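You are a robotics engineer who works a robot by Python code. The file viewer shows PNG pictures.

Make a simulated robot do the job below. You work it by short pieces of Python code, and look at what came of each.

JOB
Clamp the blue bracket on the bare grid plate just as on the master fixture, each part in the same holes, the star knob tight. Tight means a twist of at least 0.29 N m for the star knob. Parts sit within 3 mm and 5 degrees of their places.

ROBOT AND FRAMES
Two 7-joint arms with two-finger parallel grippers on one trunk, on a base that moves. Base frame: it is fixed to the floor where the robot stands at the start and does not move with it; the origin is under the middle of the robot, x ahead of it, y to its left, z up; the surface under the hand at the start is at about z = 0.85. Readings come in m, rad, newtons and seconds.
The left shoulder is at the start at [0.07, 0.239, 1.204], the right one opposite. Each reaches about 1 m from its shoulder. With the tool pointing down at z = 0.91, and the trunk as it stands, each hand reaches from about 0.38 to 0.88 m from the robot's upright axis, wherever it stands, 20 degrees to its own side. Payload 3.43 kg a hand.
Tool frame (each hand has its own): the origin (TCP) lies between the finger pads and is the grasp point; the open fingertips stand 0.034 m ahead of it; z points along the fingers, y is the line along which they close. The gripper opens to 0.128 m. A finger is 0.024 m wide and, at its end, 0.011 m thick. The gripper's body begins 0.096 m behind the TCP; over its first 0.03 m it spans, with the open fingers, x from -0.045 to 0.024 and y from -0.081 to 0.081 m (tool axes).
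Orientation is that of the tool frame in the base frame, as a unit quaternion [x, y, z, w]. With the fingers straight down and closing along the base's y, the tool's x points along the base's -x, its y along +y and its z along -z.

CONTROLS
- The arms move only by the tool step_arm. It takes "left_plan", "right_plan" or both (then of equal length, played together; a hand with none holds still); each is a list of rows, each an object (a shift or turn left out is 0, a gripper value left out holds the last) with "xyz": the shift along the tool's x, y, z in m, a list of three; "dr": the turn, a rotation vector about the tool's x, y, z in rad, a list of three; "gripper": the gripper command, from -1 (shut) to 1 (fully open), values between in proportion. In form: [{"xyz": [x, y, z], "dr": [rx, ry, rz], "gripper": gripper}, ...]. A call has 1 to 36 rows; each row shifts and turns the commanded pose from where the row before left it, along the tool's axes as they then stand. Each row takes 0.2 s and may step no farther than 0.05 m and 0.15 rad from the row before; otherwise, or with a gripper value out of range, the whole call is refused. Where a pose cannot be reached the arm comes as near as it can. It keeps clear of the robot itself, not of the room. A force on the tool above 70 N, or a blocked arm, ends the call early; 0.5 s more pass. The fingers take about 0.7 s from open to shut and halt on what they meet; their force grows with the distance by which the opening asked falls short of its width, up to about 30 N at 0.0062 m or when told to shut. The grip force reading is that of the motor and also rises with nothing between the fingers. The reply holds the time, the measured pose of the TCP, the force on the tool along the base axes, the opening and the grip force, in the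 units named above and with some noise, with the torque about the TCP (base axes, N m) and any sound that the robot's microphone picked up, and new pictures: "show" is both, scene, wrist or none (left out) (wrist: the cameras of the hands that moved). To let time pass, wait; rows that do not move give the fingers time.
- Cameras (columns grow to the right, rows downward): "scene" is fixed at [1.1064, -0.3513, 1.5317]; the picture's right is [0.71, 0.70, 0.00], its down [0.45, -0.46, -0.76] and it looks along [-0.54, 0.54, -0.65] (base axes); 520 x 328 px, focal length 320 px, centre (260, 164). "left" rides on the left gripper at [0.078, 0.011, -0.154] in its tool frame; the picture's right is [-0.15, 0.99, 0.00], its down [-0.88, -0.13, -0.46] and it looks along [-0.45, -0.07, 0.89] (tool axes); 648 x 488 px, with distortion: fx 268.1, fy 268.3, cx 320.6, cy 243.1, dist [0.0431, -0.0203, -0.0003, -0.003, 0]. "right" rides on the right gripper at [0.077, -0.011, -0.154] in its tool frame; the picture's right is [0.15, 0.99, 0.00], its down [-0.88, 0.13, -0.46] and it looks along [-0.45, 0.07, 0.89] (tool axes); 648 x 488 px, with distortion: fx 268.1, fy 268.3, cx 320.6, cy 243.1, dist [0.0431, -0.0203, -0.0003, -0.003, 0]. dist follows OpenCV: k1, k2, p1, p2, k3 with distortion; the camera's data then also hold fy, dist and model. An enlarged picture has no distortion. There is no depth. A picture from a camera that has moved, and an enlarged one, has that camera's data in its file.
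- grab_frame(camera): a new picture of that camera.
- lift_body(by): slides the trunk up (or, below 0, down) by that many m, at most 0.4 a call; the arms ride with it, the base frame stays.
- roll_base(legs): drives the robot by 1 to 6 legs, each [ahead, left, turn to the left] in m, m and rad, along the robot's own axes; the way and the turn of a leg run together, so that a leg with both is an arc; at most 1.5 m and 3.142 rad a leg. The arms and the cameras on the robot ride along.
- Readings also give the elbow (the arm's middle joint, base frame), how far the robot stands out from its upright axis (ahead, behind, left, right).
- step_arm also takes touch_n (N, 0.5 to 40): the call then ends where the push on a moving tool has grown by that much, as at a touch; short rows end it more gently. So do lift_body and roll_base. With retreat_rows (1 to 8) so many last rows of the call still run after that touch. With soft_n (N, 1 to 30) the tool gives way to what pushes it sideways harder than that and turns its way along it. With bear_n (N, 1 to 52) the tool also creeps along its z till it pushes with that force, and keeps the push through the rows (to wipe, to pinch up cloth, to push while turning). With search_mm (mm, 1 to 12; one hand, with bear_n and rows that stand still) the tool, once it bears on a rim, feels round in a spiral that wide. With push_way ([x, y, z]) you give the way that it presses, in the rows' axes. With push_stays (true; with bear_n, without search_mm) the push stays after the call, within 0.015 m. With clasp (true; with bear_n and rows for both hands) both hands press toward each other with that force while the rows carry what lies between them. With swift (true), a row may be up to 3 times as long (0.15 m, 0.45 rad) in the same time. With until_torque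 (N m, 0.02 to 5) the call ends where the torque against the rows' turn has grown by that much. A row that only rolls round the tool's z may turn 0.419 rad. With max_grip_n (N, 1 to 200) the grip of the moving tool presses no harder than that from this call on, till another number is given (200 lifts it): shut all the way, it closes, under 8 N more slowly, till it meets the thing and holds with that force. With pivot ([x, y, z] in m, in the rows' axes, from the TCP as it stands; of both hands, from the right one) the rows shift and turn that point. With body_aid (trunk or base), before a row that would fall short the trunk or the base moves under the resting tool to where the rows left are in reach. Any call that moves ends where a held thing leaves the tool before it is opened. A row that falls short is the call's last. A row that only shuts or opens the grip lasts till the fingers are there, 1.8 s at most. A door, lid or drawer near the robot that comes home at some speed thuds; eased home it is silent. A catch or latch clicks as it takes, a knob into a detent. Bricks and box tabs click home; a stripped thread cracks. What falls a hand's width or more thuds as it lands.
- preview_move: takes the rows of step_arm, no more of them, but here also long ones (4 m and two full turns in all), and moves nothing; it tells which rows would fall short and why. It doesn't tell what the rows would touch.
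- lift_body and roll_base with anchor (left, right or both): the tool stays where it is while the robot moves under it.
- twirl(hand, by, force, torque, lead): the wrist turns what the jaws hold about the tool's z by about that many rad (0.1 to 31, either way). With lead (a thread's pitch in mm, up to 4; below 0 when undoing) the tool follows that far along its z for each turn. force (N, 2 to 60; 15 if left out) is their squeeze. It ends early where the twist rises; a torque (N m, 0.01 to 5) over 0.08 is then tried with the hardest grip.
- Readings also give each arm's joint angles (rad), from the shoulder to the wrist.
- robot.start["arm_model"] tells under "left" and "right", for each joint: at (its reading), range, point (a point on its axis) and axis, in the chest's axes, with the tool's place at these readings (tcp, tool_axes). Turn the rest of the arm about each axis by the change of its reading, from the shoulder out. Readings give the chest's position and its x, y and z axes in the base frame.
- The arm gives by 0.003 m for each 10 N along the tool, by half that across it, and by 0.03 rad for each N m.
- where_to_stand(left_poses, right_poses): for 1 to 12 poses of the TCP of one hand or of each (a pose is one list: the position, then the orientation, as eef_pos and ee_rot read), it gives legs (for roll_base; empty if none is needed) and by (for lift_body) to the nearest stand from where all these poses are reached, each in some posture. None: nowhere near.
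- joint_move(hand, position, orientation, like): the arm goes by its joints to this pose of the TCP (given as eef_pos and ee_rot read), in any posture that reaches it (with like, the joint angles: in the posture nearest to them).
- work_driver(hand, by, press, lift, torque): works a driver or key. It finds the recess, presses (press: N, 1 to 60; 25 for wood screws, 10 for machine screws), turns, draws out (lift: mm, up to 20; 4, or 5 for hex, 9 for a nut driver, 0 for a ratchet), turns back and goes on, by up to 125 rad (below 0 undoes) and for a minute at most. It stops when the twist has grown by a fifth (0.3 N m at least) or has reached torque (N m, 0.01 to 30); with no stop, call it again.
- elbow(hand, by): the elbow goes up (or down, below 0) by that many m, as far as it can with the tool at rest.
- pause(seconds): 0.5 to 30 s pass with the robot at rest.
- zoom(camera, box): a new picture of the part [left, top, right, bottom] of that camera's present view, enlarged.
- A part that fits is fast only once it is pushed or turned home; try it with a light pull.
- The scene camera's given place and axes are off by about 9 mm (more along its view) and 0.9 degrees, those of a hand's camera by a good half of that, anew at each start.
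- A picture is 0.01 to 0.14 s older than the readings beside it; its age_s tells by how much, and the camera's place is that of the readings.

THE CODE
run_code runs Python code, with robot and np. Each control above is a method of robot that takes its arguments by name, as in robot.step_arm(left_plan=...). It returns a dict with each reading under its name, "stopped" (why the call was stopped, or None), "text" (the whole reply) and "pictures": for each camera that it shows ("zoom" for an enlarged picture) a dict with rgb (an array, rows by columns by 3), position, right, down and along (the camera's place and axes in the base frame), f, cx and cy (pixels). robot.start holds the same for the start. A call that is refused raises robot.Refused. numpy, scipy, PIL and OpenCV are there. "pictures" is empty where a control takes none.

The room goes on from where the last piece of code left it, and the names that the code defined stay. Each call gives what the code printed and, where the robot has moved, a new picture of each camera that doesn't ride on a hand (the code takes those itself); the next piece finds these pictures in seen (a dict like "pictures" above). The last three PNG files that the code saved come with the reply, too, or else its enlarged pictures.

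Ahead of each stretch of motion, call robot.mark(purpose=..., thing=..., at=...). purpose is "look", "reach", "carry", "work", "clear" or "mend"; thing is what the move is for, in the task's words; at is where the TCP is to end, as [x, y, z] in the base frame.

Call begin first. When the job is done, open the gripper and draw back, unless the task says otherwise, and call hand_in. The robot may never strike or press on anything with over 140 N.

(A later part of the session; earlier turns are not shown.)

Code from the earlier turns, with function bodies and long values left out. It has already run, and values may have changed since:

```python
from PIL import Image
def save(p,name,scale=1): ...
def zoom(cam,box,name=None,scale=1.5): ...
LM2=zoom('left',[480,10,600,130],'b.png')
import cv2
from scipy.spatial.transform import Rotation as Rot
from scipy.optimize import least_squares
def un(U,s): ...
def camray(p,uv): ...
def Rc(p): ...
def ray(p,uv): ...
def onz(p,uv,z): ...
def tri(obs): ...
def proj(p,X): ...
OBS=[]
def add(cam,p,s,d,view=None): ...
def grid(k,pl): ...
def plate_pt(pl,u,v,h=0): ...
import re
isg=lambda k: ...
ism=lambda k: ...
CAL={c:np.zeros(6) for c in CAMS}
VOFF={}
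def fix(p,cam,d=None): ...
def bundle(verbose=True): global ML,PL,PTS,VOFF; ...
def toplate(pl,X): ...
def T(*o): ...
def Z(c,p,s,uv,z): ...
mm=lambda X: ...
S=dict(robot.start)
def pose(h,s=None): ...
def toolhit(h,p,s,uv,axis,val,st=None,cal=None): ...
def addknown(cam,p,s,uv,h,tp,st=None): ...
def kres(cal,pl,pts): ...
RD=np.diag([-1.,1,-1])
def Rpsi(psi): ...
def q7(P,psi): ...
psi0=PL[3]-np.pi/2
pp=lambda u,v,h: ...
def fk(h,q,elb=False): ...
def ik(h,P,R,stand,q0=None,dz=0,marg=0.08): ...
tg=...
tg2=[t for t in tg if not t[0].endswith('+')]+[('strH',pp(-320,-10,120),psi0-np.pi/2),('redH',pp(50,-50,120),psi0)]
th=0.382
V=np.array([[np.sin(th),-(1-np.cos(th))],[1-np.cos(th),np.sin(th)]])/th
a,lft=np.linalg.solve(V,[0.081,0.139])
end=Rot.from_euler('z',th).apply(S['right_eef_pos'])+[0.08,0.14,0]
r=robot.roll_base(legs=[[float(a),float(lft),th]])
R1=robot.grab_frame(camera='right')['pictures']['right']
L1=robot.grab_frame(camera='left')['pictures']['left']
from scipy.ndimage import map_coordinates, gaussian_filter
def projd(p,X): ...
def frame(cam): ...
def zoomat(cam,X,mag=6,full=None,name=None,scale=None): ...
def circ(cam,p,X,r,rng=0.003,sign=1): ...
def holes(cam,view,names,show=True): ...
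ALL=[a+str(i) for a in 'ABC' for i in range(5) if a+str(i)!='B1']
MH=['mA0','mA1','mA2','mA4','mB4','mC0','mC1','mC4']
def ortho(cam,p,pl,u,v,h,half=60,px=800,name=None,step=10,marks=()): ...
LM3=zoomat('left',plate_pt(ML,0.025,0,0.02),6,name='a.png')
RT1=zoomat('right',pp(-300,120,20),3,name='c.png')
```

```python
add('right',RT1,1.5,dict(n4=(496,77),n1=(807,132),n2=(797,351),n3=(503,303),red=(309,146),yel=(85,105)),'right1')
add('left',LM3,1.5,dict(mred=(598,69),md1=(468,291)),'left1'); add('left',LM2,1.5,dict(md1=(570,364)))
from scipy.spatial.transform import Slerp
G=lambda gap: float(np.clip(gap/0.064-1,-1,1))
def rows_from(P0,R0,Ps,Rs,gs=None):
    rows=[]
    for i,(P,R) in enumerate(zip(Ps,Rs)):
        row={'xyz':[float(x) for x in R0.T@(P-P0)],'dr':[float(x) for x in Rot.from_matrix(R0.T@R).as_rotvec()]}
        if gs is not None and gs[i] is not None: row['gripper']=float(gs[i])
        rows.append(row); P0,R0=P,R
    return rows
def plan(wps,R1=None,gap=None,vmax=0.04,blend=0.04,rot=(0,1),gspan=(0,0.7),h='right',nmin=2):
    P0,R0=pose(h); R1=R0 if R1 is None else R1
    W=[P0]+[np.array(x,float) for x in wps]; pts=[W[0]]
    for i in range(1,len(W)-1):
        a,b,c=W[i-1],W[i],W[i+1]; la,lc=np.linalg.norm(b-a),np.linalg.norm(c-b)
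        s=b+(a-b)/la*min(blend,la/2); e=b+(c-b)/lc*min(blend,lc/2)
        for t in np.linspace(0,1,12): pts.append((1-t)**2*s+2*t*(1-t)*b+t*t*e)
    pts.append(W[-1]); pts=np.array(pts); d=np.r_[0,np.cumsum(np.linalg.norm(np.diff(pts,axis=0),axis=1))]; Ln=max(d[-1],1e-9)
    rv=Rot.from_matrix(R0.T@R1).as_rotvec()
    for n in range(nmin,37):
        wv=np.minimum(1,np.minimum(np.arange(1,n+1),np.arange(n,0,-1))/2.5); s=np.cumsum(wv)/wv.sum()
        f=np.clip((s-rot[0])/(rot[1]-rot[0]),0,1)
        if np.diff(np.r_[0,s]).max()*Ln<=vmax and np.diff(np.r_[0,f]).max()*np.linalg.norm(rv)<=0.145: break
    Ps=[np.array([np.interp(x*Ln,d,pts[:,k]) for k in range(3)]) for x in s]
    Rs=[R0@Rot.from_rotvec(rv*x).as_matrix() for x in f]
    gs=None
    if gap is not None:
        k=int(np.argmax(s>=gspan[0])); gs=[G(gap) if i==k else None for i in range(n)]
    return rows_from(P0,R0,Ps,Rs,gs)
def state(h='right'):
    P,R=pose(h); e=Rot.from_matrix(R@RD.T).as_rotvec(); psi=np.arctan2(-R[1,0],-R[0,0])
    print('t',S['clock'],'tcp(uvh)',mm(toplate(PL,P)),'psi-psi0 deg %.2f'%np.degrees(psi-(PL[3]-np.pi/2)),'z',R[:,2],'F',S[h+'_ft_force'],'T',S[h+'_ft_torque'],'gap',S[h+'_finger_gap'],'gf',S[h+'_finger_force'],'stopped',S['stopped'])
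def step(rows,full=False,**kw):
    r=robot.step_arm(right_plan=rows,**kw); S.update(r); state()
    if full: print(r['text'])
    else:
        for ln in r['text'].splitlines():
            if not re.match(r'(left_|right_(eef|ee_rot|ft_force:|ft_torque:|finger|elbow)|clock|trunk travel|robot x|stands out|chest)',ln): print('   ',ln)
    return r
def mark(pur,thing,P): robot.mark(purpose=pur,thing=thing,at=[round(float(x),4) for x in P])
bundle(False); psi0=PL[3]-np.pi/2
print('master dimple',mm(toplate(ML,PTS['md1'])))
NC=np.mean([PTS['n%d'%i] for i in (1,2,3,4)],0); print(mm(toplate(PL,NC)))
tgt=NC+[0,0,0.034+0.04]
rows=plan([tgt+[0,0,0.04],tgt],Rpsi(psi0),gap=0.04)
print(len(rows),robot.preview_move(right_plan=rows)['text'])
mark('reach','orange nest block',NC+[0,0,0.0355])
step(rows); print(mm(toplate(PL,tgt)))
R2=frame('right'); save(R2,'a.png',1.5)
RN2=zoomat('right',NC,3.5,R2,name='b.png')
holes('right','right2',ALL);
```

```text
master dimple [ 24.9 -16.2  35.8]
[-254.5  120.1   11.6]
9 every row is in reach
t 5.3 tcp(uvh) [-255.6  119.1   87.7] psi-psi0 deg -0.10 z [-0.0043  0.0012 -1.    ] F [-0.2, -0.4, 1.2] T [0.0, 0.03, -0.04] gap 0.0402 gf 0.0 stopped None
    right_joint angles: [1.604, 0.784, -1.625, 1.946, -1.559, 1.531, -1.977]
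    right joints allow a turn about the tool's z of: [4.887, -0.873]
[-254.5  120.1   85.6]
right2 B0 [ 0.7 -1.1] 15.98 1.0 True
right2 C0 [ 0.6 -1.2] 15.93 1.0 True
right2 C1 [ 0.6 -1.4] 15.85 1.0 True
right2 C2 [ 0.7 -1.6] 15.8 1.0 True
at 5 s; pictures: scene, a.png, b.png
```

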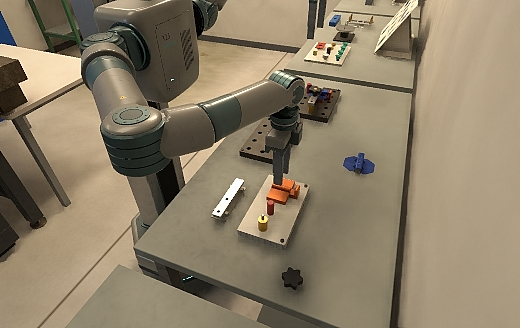

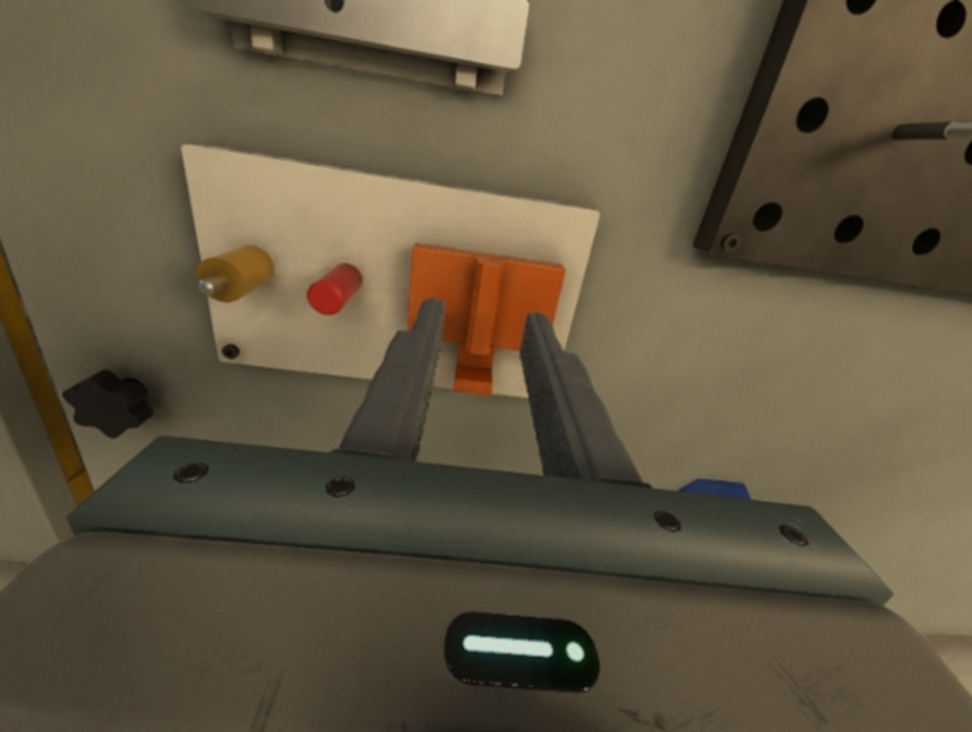

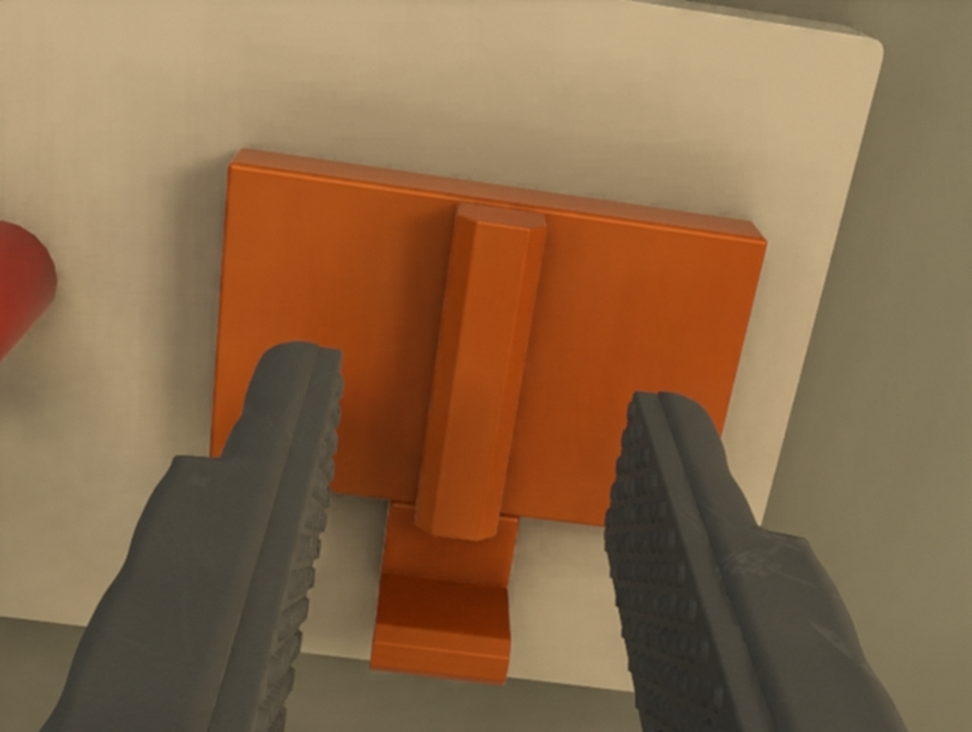

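```python
add('right',RN2,1.5,dict(n4=(229,165),n1=(767,241)),'right2')
RP2=zoomat('right',pp(-368,120,25),3.5,R2,name='a.png')
for nm,r in (('red',0.008),('yel',0.0025)):
    c=circ('right',RP2,PTS[nm],r,0.0012,0); print(nm,c[0]*1.5,mm(toplate(PL,c[1])),c[2:])
for uv in [(341,351),(636,392)]: print(mm(toolhit('right',RN2,1.5,uv,2,0.034)))
bundle(); psi0=PL[3]-np.pi/2
print(VOFF)
ortho('right',RN2,PL,-255,125,12,60,name='b.png',step=5);
for i in range(3):
    f=robot.grab_frame(camera='right'); print(f.keys() if i==0 else '',f['pictures']['right']['position'],f['pictures']['right']['along'])
print(S['right_eef_pos'],S['right_ee_rot'],S['chest position'])
```

```text
red [619.8027 420.7983] [-341.   120.3   40.1] (np.float64(0.008001370995111274), 0.5833333333333334)
yel [221.397  387.6084] [-394.5  120.4   47.5] (np.float64(0.00326754594054076), 0.6527777777777778)
[ 11.9 -22.1  34. ]
[11.8 20.3 34. ]
cost 50.14388480092416 n 492
PL [0.4825 0.3376 0.8721 1.9528] ML [0.4413 0.6548 0.8721 1.9528]
sd PL [0.0003 0.0003 0.0003 0.0009]
scene [-0.0073  0.0076 -0.0019  0.0023  0.0014  0.0126] sd [0.0007 0.0006 0.0008 0.0007 0.0008 0.0008]
left [-0.0024  0.0016  0.0088 -0.0013  0.0029 -0.0035] sd [0.0003 0.0004 0.0004 0.0014 0.001  0.001 ]
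right [-0.0007  0.0014 -0.0034 -0.0038 -0.0002  0.003 ] sd [0.0003 0.0004 0.0004 0.0016 0.0011 0.0009]
[('scene0', 'myel', 0.76), ('left0', 'myel', 0.65), ('left0', 'n1', 0.49), ('right1', 'n2', 0.47), ('left0', 'mred', 0.46), ('right0', 'n1', 0.46), ('scene0', 'red', 0.45), ('right0', 'red', 0.43)]
{'left0': array([ 0.    ,  0.0001,  0.    , -0.0001,  0.    ,  0.0003]), 'left1': array([ 0.0004,  0.0001, -0.0002, -0.0002,  0.001 , -0.0005]), 'right0': array([ 0.    ,  0.0001, -0.0001, -0.0009,  0.0001, -0.0001]), 'right1': array([-0.0002, -0.0002, -0.0001,  0.001 , -0.0006, -0.0005]), 'right2': array([ 0.0004,  0.0001, -0.    , -0.0002,  0.0011,  0.0005])}
dict_keys(['stopped', 'text', 'taken', 'pictures']) [0.6221 0.1043 1.1143] [ 0.3896  0.2303 -0.8917]
 [0.6221 0.1043 1.1143] [ 0.3896  0.2303 -0.8917]
 [0.6221 0.1043 1.1143] [ 0.3896  0.2303 -0.8917]
[0.6882, 0.145, 0.9598] [-0.189, 0.982, 0.001, -0.002] [0.0866, 0.1427, 1.2013]
at 5 s; pictures: a.png, b.png
```

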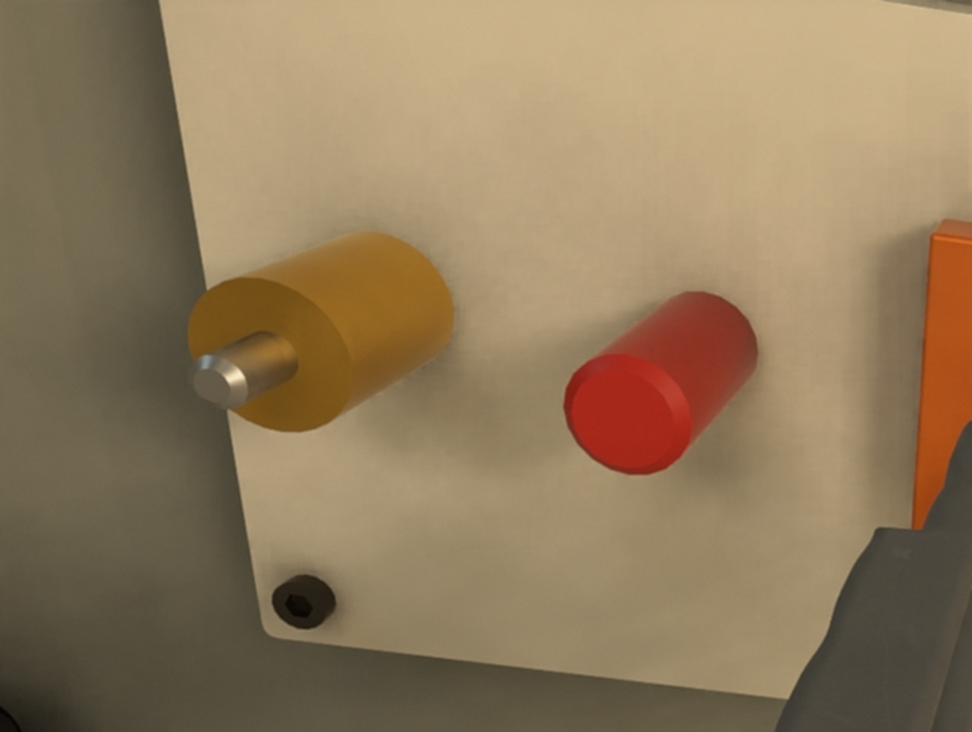

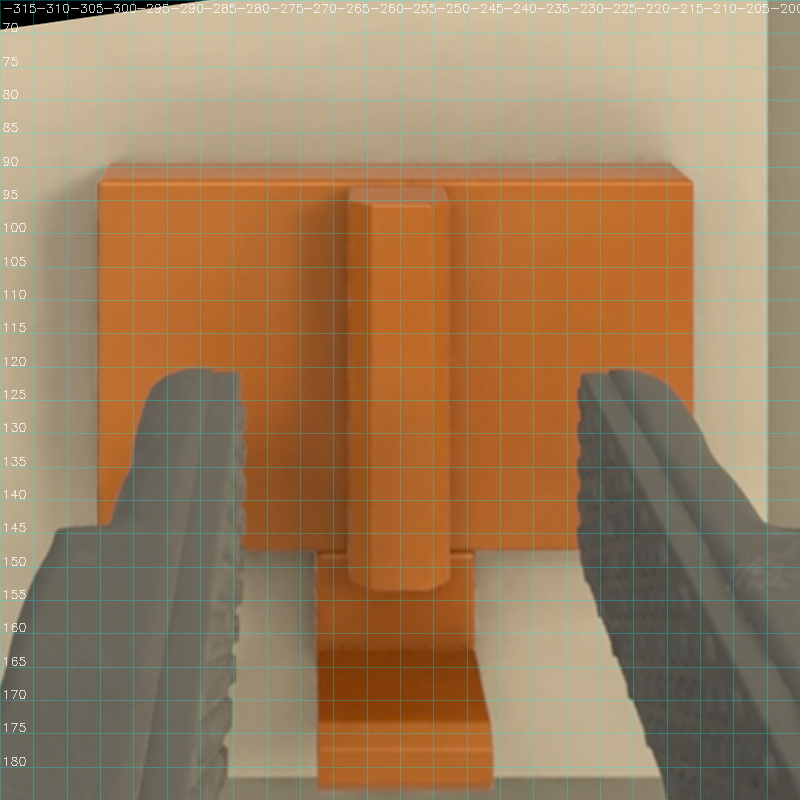

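```python
tgt=pp(-254.8,120,47.8)
step(plan([tgt],Rpsi(psi0),vmax=0.015));
```

```text
t 6.6 tcp(uvh) [-254.9  121.1   48.3] psi-psi0 deg -0.10 z [ 0.0047 -0.0032 -1.    ] F [0.1, -0.3, 0.6] T [-0.02, -0.01, -0.02] gap 0.0402 gf 0.1 stopped None
    right_joint angles: [1.541, 0.777, -1.651, 1.939, -1.634, 1.485, -1.972]
    right joints allow a turn about the tool's z of: [4.887, -0.873]
at 7 s; pictures: scene
```

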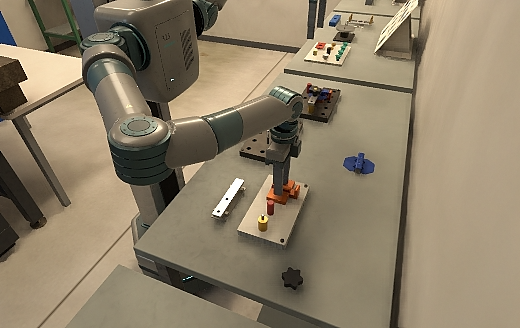

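```python
step([{'gripper':-1}])
Pg,Rg=pose('right'); NESTo=Rg.T@(pp(-254.8,120,0)-Pg); print(mm(NESTo))
RN3=zoomat('right',NC,3,name='a.png'); Sg=dict(S)
mark('carry','orange nest block',pp(25,0,48))
step(rows_from(Pg,Rg,[Pg+[0,0,z] for z in (0.003,0.008,0.016,0.028,0.04,0.05)],[Rg]*6))
SN4=zoomat('scene',NC+[0,0,0.03],5,name='b.png')
RN4=zoomat('right',NC+[0,0,0.05],3,name='c.png')
```

```text
t 7.2 tcp(uvh) [-254.8  121.2   48.2] psi-psi0 deg -0.10 z [ 0.0027 -0.0035 -1.    ] F [0.9, -0.6, 1.1] T [0.1, -0.03, 0.02] gap 0.0141 gf 30.3 stopped None
    right_mean force: [0.0, -0.02, 0.08]
    right_joint angles: [1.541, 0.777, -1.651, 1.939, -1.634, 1.485, -1.974]
    right joints allow a turn about the tool's z of: [4.887, -0.873]
[ 1.3  0.2 48.2]
t 8.9 tcp(uvh) [-252.7  120.1   97.7] psi-psi0 deg -0.10 z [ 0.0027 -0.0035 -1.    ] F [-0.5, -0.1, -2.8] T [-0.01, 0.01, -0.01] gap 0.0141 gf 30.1 stopped None
    right_joint angles: [1.609, 0.778, -1.604, 1.948, -1.553, 1.555, -1.97]
    right joints allow a turn about the tool's z of: [4.887, -0.873]
at 9 s; pictures: scene, a.png, b.png, c.png
```

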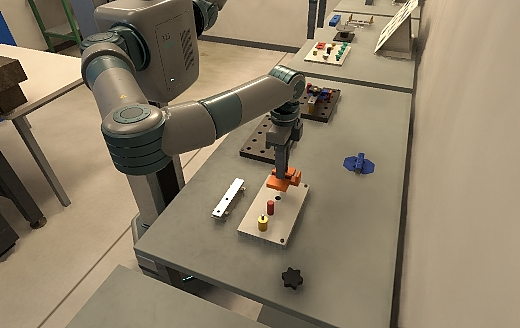

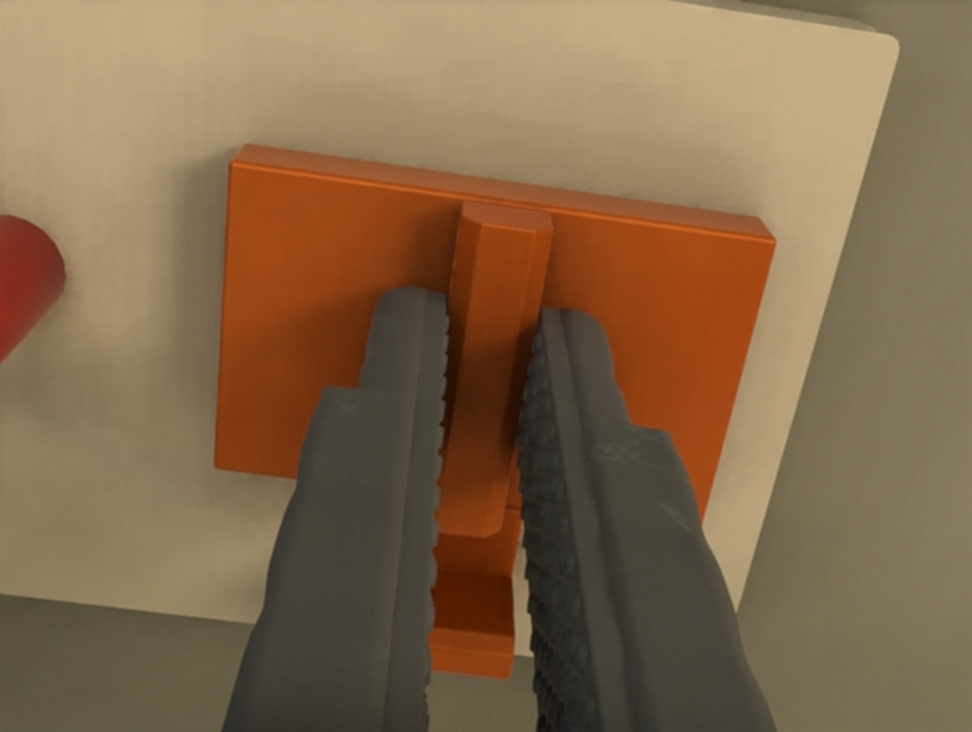

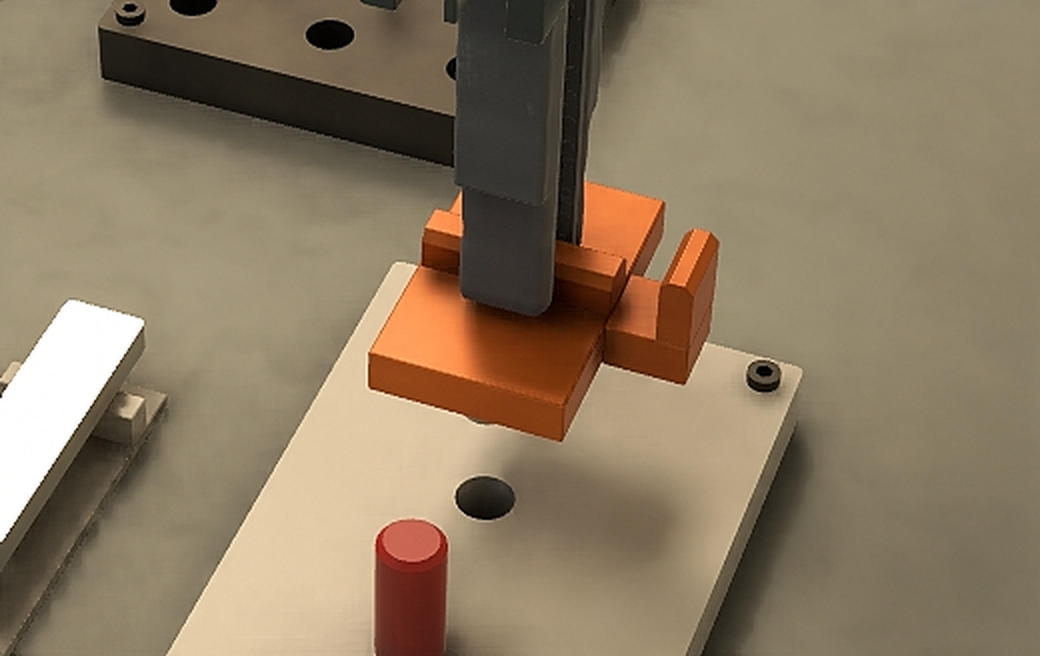

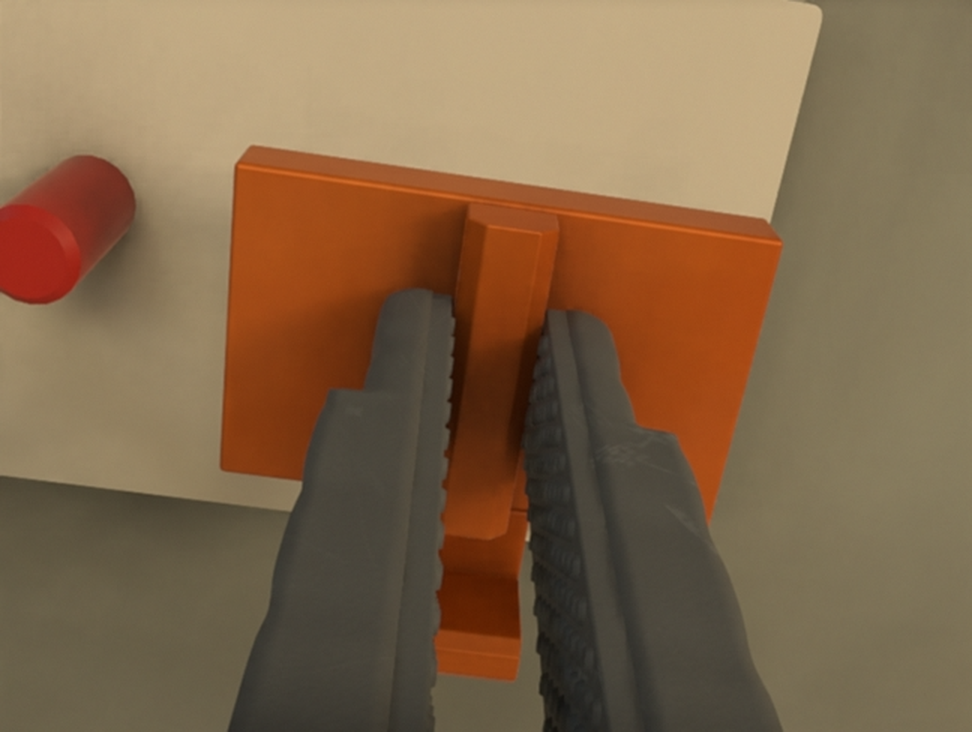

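```python
c=circ('scene',SN4,pp(-280,120,0),0.008); print('tray hole',mm(toplate(PL,c[1])),c[2:])
for uv in [(236,165),(782,243),(220,468)]: print(mm(toolhit('right',RN4,1.5,uv,2,0.0362)))
rows=plan([pp(-190,100,142),pp(25,1.2,142),pp(25,1.2,78)],Rg,blend=0.04)
print(len(rows),robot.preview_move(right_plan=rows)['text'])
step(rows)
R3=frame('right'); RN5=zoomat('right',pp(25,0,10),2,R3,name='a.png')
d=holes('right','right3',['A0','A1','A2','A3','A4','B0','B4','C0','C1','C4'])
LN5=zoomat('left',pp(25,0,20),5,name='b.png')
SN5=zoomat('scene',pp(25,0,20),6,name='c.png')
```

```text
tray hole [-281.3  120.4    0. ] (np.float64(0.008429263424996121), 0.8888888888888888)
[ 27.8 -45.2  36.2]
[28.1 43.4 36.2]
[-26.4 -45.1  36.2]
11 every row is in reach
t 12.4 tcp(uvh) [23.9  2.3 76.7] psi-psi0 deg -0.10 z [ 0.0027 -0.0035 -1.    ] F [0.9, -0.4, -4.0] T [0.0, 0.03, 0.0] gap 0.0141 gf 30.0 stopped None
    right_joint angles: [1.599, 0.161, -1.649, 2.0, -1.581, 1.496, -1.3]
    right joints allow a turn about the tool's z of: [4.189, -1.571]
right3 A0 [-0.6  0.2] 16.03 1.0 True
right3 A1 [-0.6  0.1] 16.07 0.93 True
right3 A2 [-0.6  0. ] 15.97 0.78 True
right3 A3 [-0.7  0. ] 16.02 0.83 True
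right3 A4 [-0.7 -0.1] 16.02 1.0 True
right3 B0 [-0.7  0.2] 15.99 1.0 True
right3 B4 [-0.8 -0.1] 15.99 1.0 True
right3 C0 [-0.7  0.2] 15.9 0.97 True
right3 C1 [-0.7  0.2] 15.93 0.9 True
right3 C4 [-0.8 -0.1] 15.95 0.99 True
at 12 s; pictures: scene, a.png, b.png, c.png
```

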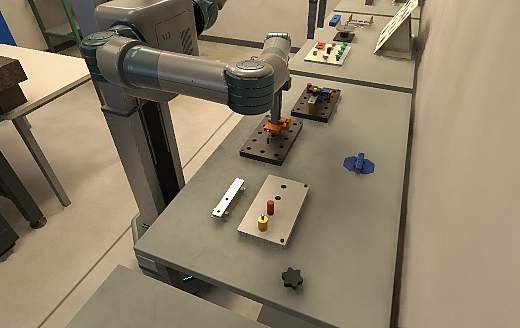

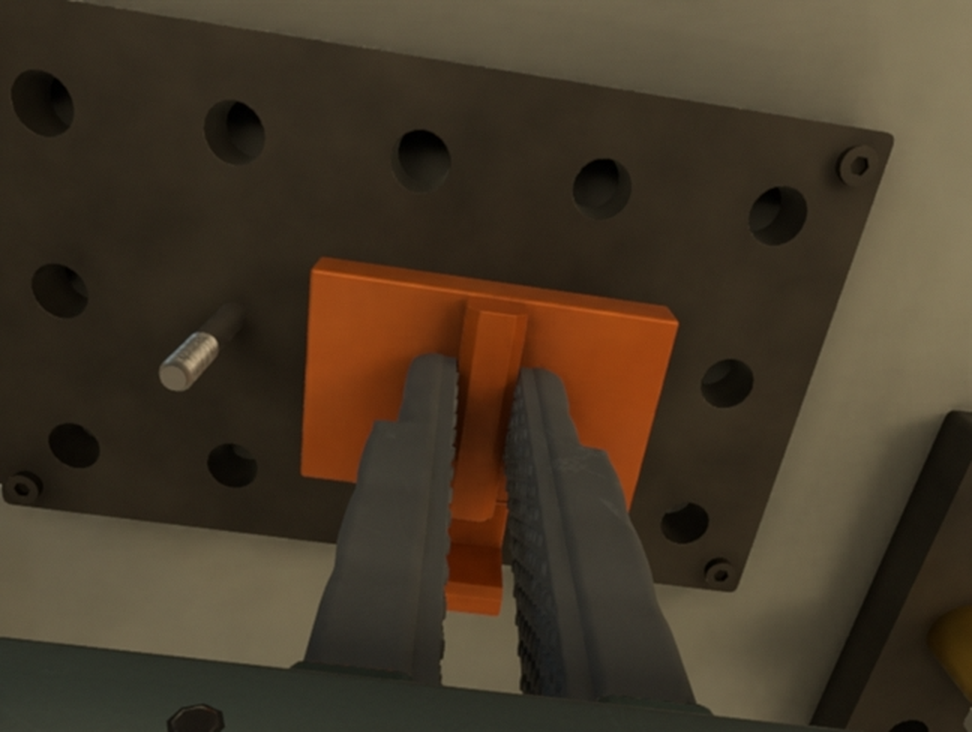

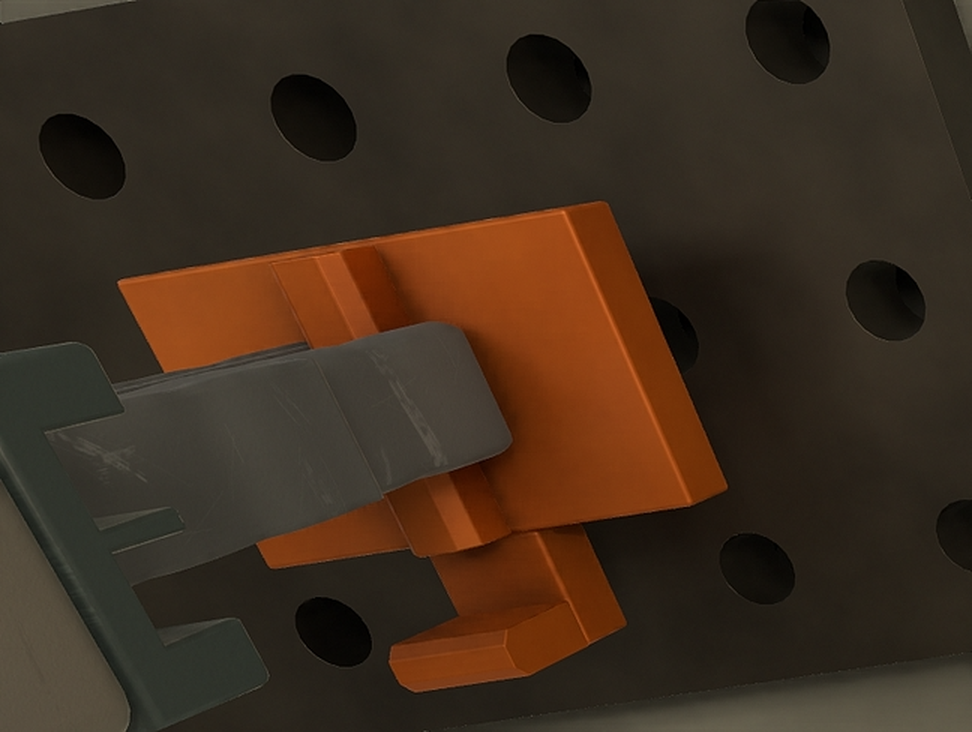

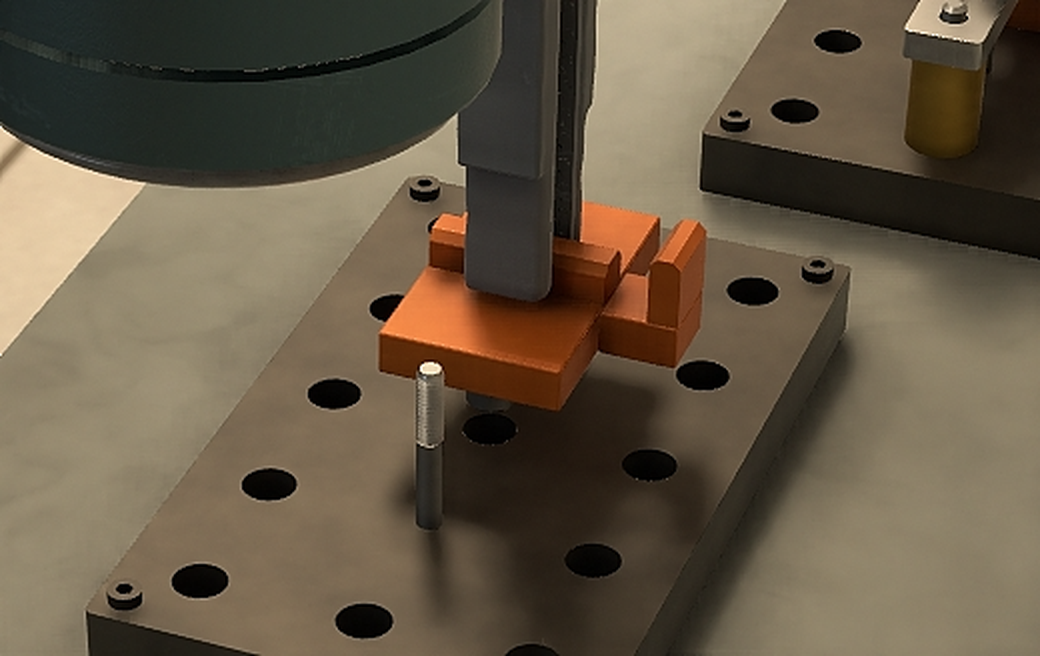

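```python
def localcal(cam,view):
    ob=[o for o in OBS if o[4]==view and isg(o[3])]
    def res(d):
        out=[]
        for o in ob:
            q=fix(o[1],cam,CAL[cam]+d); r=camray(o[1],o[2]); r/=np.linalg.norm(r); c=(grid(o[3],PL)-q['position'])@Rc(q); dd=np.linalg.norm(c); out+=list((c/dd-r)*dd/0.0001)
        return np.r_[out,d[:3]/0.0008,d[3:]/0.002]
    return CAL[cam]+least_squares(res,np.zeros(6),x_scale=0.001,loss='soft_l1').x
add('right',RN5,1.5,dict(stud=(173,376)),'right3')
bundle(); psi0=PL[3]-np.pi/2
cl,cs,cr=localcal('left','left1'),localcal('scene','scene0'),localcal('right','right3')
def ZL(cam,p,s,uv,h,cal): return mm(toplate(PL,onz(fix(p,cam,cal),un(uv,s),PL[2]+h/1000)))
def TL(*o):
    X,e=tri([(fix(p,c,cal),un(uv,s)) for c,p,s,uv,cal in o]); return mm(toplate(PL,X)),[float(x) for x in e]
print('n4',TL(('right',RN5,1.5,(311,268),cr),('left',LN5,1.5,(116,282),cl),('scene',SN5,2,(379,335),cs)))
print('n3',TL(('right',RN5,1.5,(301,475),cr),('left',LN5,1.5,(269,569),cl),('scene',SN5,2,(561,372),cs)))
print('n1',TL(('right',RN5,1.5,(679,323),cr),('left',LN5,1.5,(565,209),cl)))
print('n2',TL(('left',LN5,1.5,(691,507),cl),('scene',SN5,2,(661,216),cs)))
print([ZL('right',RN5,1.5,uv,40.5,cr) for uv in [(311,268),(301,475),(679,323)]])
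state()
```

```text
cost 51.75153243943963 n 531
PL [0.4824 0.3377 0.872  1.9531] ML [0.4411 0.6548 0.872  1.9528]
sd PL [0.0003 0.0002 0.0003 0.0008]
scene [-0.0071  0.0077 -0.0019  0.0024  0.0011  0.0127] sd [0.0006 0.0006 0.0008 0.0007 0.0007 0.0008]
left [-0.0024  0.0017  0.0088 -0.001   0.0029 -0.0037] sd [0.0003 0.0004 0.0004 0.0013 0.001  0.0009]
right [-0.0007  0.0015 -0.0034 -0.0035 -0.0002  0.0029] sd [0.0003 0.0003 0.0003 0.0014 0.001  0.0008]
[('scene0', 'myel', 0.76), ('left0', 'myel', 0.65), ('left0', 'n1', 0.5), ('left0', 'mred', 0.47), ('right0', 'n1', 0.46), ('scene0', 'red', 0.45), ('right1', 'n2', 0.45), ('right0', 'red', 0.43)]
n4 (array([-21.3, -26.5,  39.7]), [0.6, 0.9, 0.4])
n3 (array([-20.9,  29.1,  40.3]), [0.6, 1.0, 0.5])
n1 (array([ 68.9, -26.2,  39.8]), [0.4, 0.4])
n2 (array([68.5, 29.4, 40.6]), [0.8, 0.8])
[array([-21.1, -27.3,  40.5]), array([-21. ,  28.4,  40.5]), array([ 68.7, -26.8,  40.5])]
t 12.4 tcp(uvh) [23.8  2.5 76.8] psi-psi0 deg -0.12 z [ 0.0027 -0.0035 -1.    ] F [0.9, -0.4, -4.0] T [0.0, 0.03, 0.0] gap 0.0141 gf 30.0 stopped None
at 12 s; pictures: none, as the robot has not moved
```

```python
P,R=pose('right')
step(rows_from(P,R,[pp(25,1.3,h) for h in (73,69,65,61,57,53,50,48,47)],[R]*9),touch_n=8)
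SN6=zoomat('scene',pp(25,0,10),6,name='c.png')
```

```text
t 14.1 tcp(uvh) [25.4 -0.2 62.4] psi-psi0 deg -0.12 z [ 0.0023 -0.0016 -1.    ] F [-0.4, 1.4, -2.2] T [0.07, 0.08, 0.0] gap 0.0141 gf 30.2 stopped stopped in row 6 (right hand): the force on the tool changed by as much as was asked; the commanded pose now lies on the row's line, as far along as the tool got
    right_joint angles: [1.578, 0.159, -1.665, 2.0, -1.607, 1.485, -1.297]
    right joints allow a turn about the tool's z of: [4.363, -1.571]
    stopped in row 6 (right hand): the force on the tool changed by as much as was asked; the commanded pose now lies on the row's line, as far along as the tool got
at 14 s; pictures: scene, c.png
```

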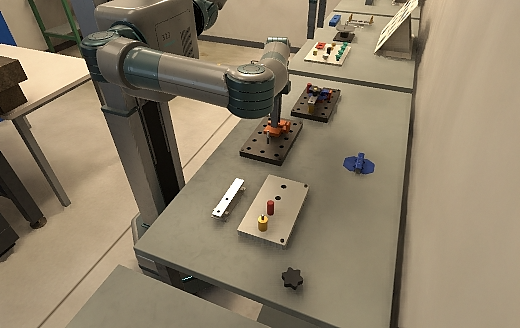

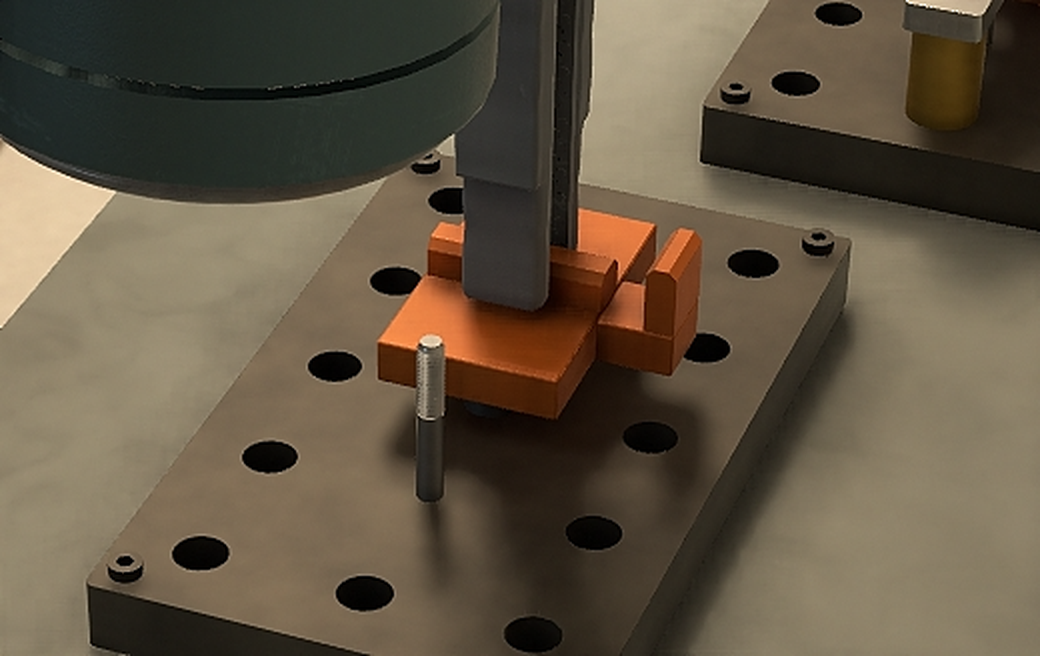

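```python
R4=frame('right'); RN6=zoomat('right',pp(25,0,10),2,R4,name='a.png')
d=holes('right','right4',['A0','A1','A2','A3','A4','B0','B4','C0','C1'],False); print(mm(d.mean(0)))
LN6=zoomat('left',pp(25,0,20),5,name='b.png')
```

```text
[ 0.2 -0.3  0. ]
at 14 s; pictures: a.png, b.png
```

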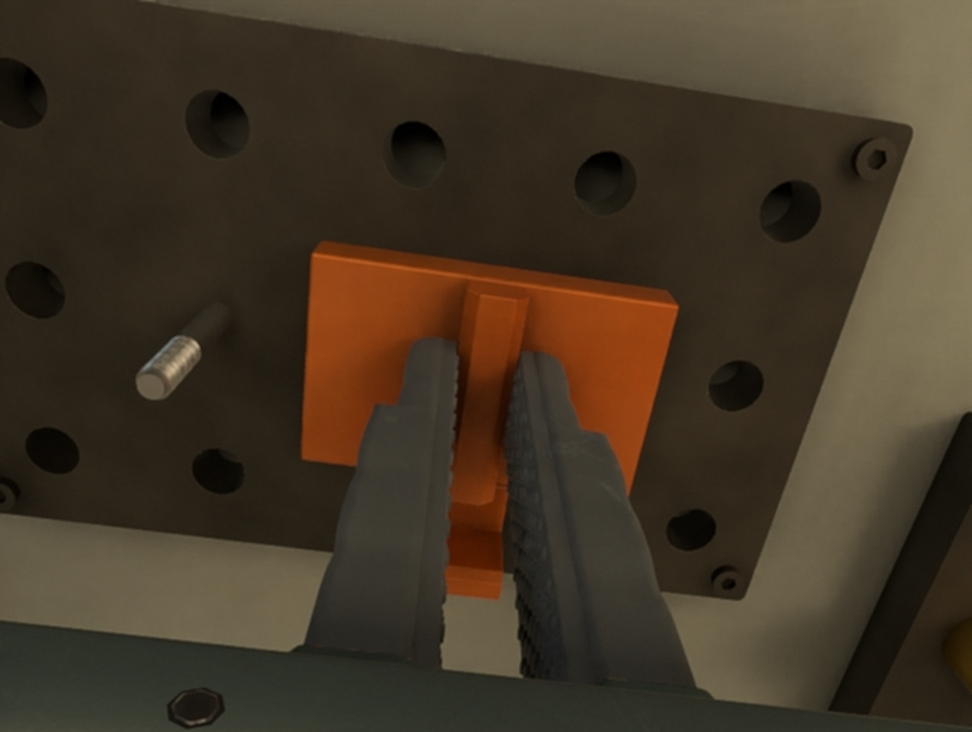

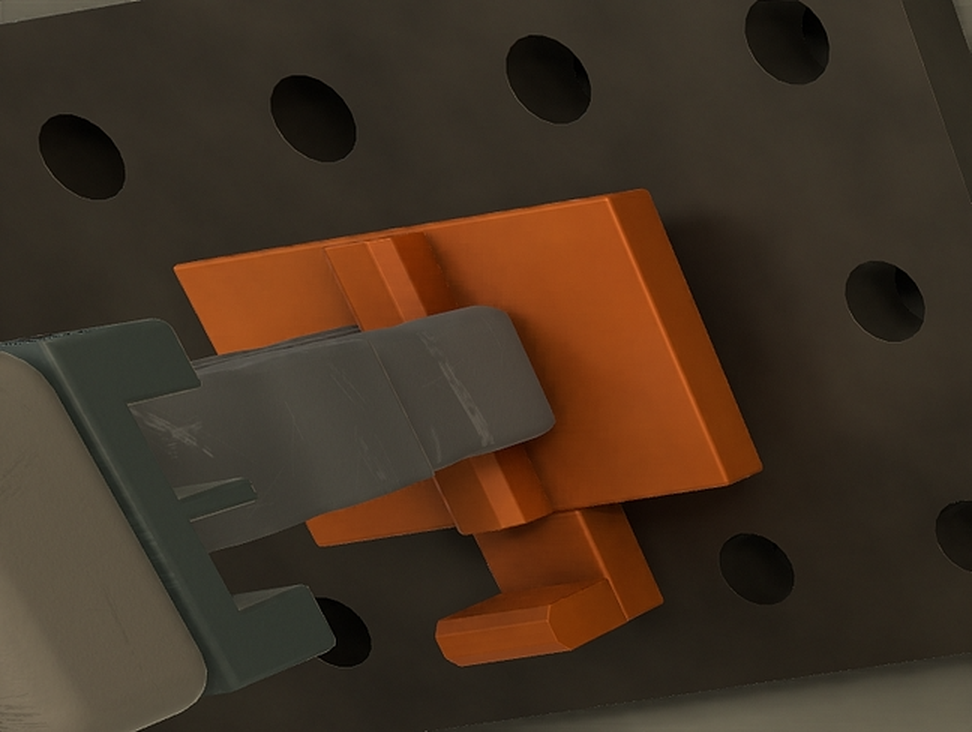

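```python
def lc(cam,p,names=ALL,verbose=True):
    ob=[]
    for k in names:
        c=circ(cam,p,grid(k,PL),0.008)
        if c and c[3]>0.8 and abs(c[2]-0.008)<0.0004 and np.linalg.norm(c[1]-grid(k,PL))<0.003:
            r=camray(p,c[0]); ob.append((k,r/np.linalg.norm(r)))
    def res(d):
        q=fix(p,cam,CAL[cam]+d); out=[]
        for k,r in ob:
            c=(grid(k,PL)-q['position'])@Rc(q); dd=np.linalg.norm(c); out+=list((c/dd-r)*dd/0.0001)
        return np.r_[out,d[:3]/0.0008,d[3:]/0.002]
    s=least_squares(res,np.zeros(6),x_scale=0.001,loss='soft_l1')
    if verbose: print(cam,[k for k,_ in ob],s.x)
    return CAL[cam]+s.x
cl,cs,cr=lc('left',LN6),lc('scene',SN6),lc('right',RN6)
print('n4',TL(('right',RN6,1.5,(311,252),cr),('left',LN6,1.5,(172,266),cl),('scene',SN6,2,(377,343),cs)))
print('n3',TL(('right',RN6,1.5,(301,459),cr),('left',LN6,1.5,(318,547),cl),('scene',SN6,2,(557,381),cs)))
print('n1',TL(('right',RN6,1.5,(679,307),cr),('left',LN6,1.5,(607,195),cl)))
print('n2',TL(('left',LN6,1.5,(728,486),cl),('scene',SN6,2,(657,224),cs)))
```

```text
left ['A1', 'A2', 'A3', 'B4', 'C3'] [ 0.0003 -0.0003  0.      0.0012 -0.0006  0.0003]
scene [] [0. 0. 0. 0. 0. 0.]
right ['A1', 'A4', 'B4', 'C0', 'C4'] [ 0.0002  0.0001  0.0003  0.0005  0.001  -0.0001]
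n4 (array([-20.5, -28.1,  26.6]), [0.1, 0.1, 0.0])
n3 (array([-20.3,  27.5,  27.2]), [0.0, 0.1, 0.1])
n1 (array([ 69.5, -28. ,  27.6]), [0.2, 0.2])
n2 (array([68.9, 27.7, 27.4]), [0.2, 0.2])
at 14 s; pictures: none, as the robot has not moved
```

```python
P,R=pose('right'); eu=pp(1000,0,0)-pp(0,0,0); ev=pp(0,1000,0)-pp(0,0,0); ez=np.array([0,0,1.])
dd=lambda u,v,h:(u*eu+v*ev+h*ez)/1000
mark('work','orange nest block',pp(25,1,48))
step(rows_from(P,R,[P+dd(0.5,0.6,-h) for h in (0.5,2,4,7,10,13,15,17,18)],[R]*9),touch_n=15)
SN7=zoomat('scene',pp(25,0,10),6,name='c.png')
```

```text
t 16.2 tcp(uvh) [26.7 -0.2 50.3] psi-psi0 deg -0.12 z [ 0.0027 -0.0035 -1.    ] F [-0.3, -0.2, 5.6] T [0.02, -0.06, -0.1] gap 0.0141 gf 29.6 stopped None
    right_joint angles: [1.559, 0.155, -1.682, 1.991, -1.634, 1.475, -1.299]
    right joints allow a turn about the tool's z of: [4.363, -1.571]
at 16 s; pictures: scene, c.png
```

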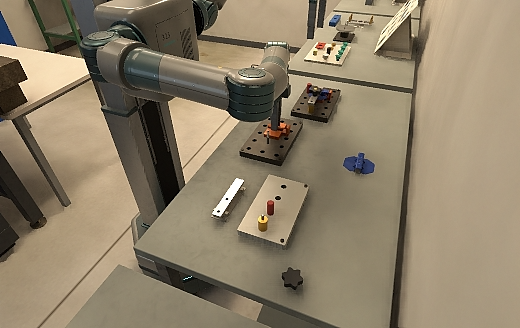

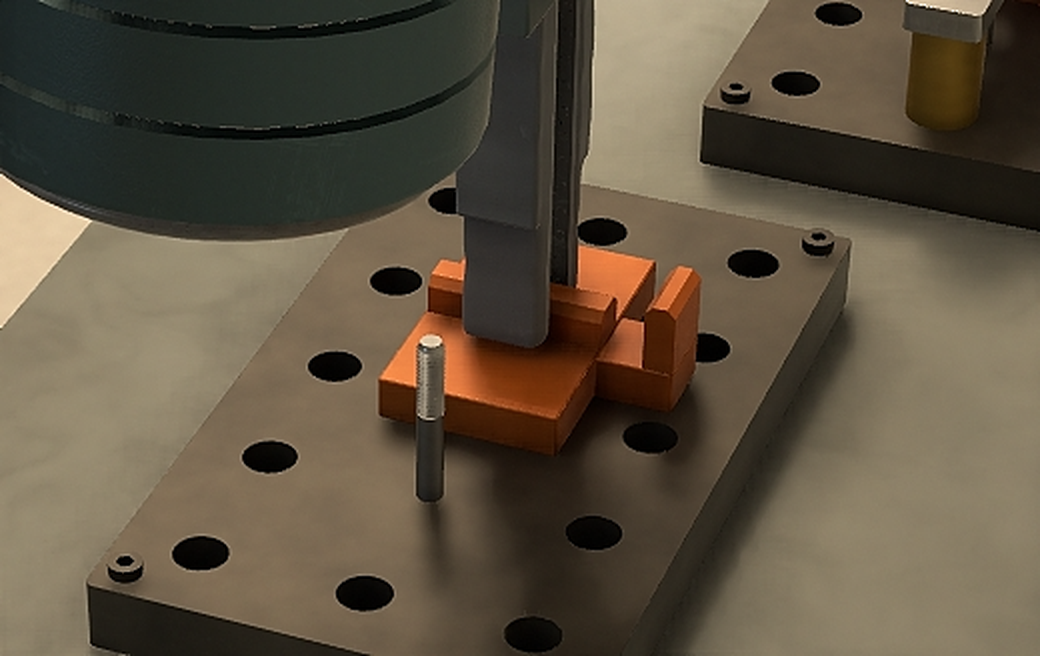

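```python
step([{},{},{}],bear_n=18)
SN7=zoomat('scene',pp(25,0,10),6,name='c.png')
LN7=zoomat('left',pp(25,0,10),5,name='b.png')
RN7=zoomat('right',pp(25,0,10),2,name='a.png')
```

```text
t 17.0 tcp(uvh) [26.7 -0.2 50.3] psi-psi0 deg -0.00 z [ 0.0047 -0.0032 -1.    ] F [0.4, 0.4, 15.2] T [-0.08, 0.08, 0.04] gap 0.0141 gf 30.5 stopped None
    right_mean force: [-1.14, -0.79, 11.25]
    right_joint angles: [1.557, 0.155, -1.682, 1.99, -1.635, 1.475, -1.3]
    right joints allow a turn about the tool's z of: [4.363, -1.571]
at 17 s; pictures: scene, c.png, b.png, a.png
```

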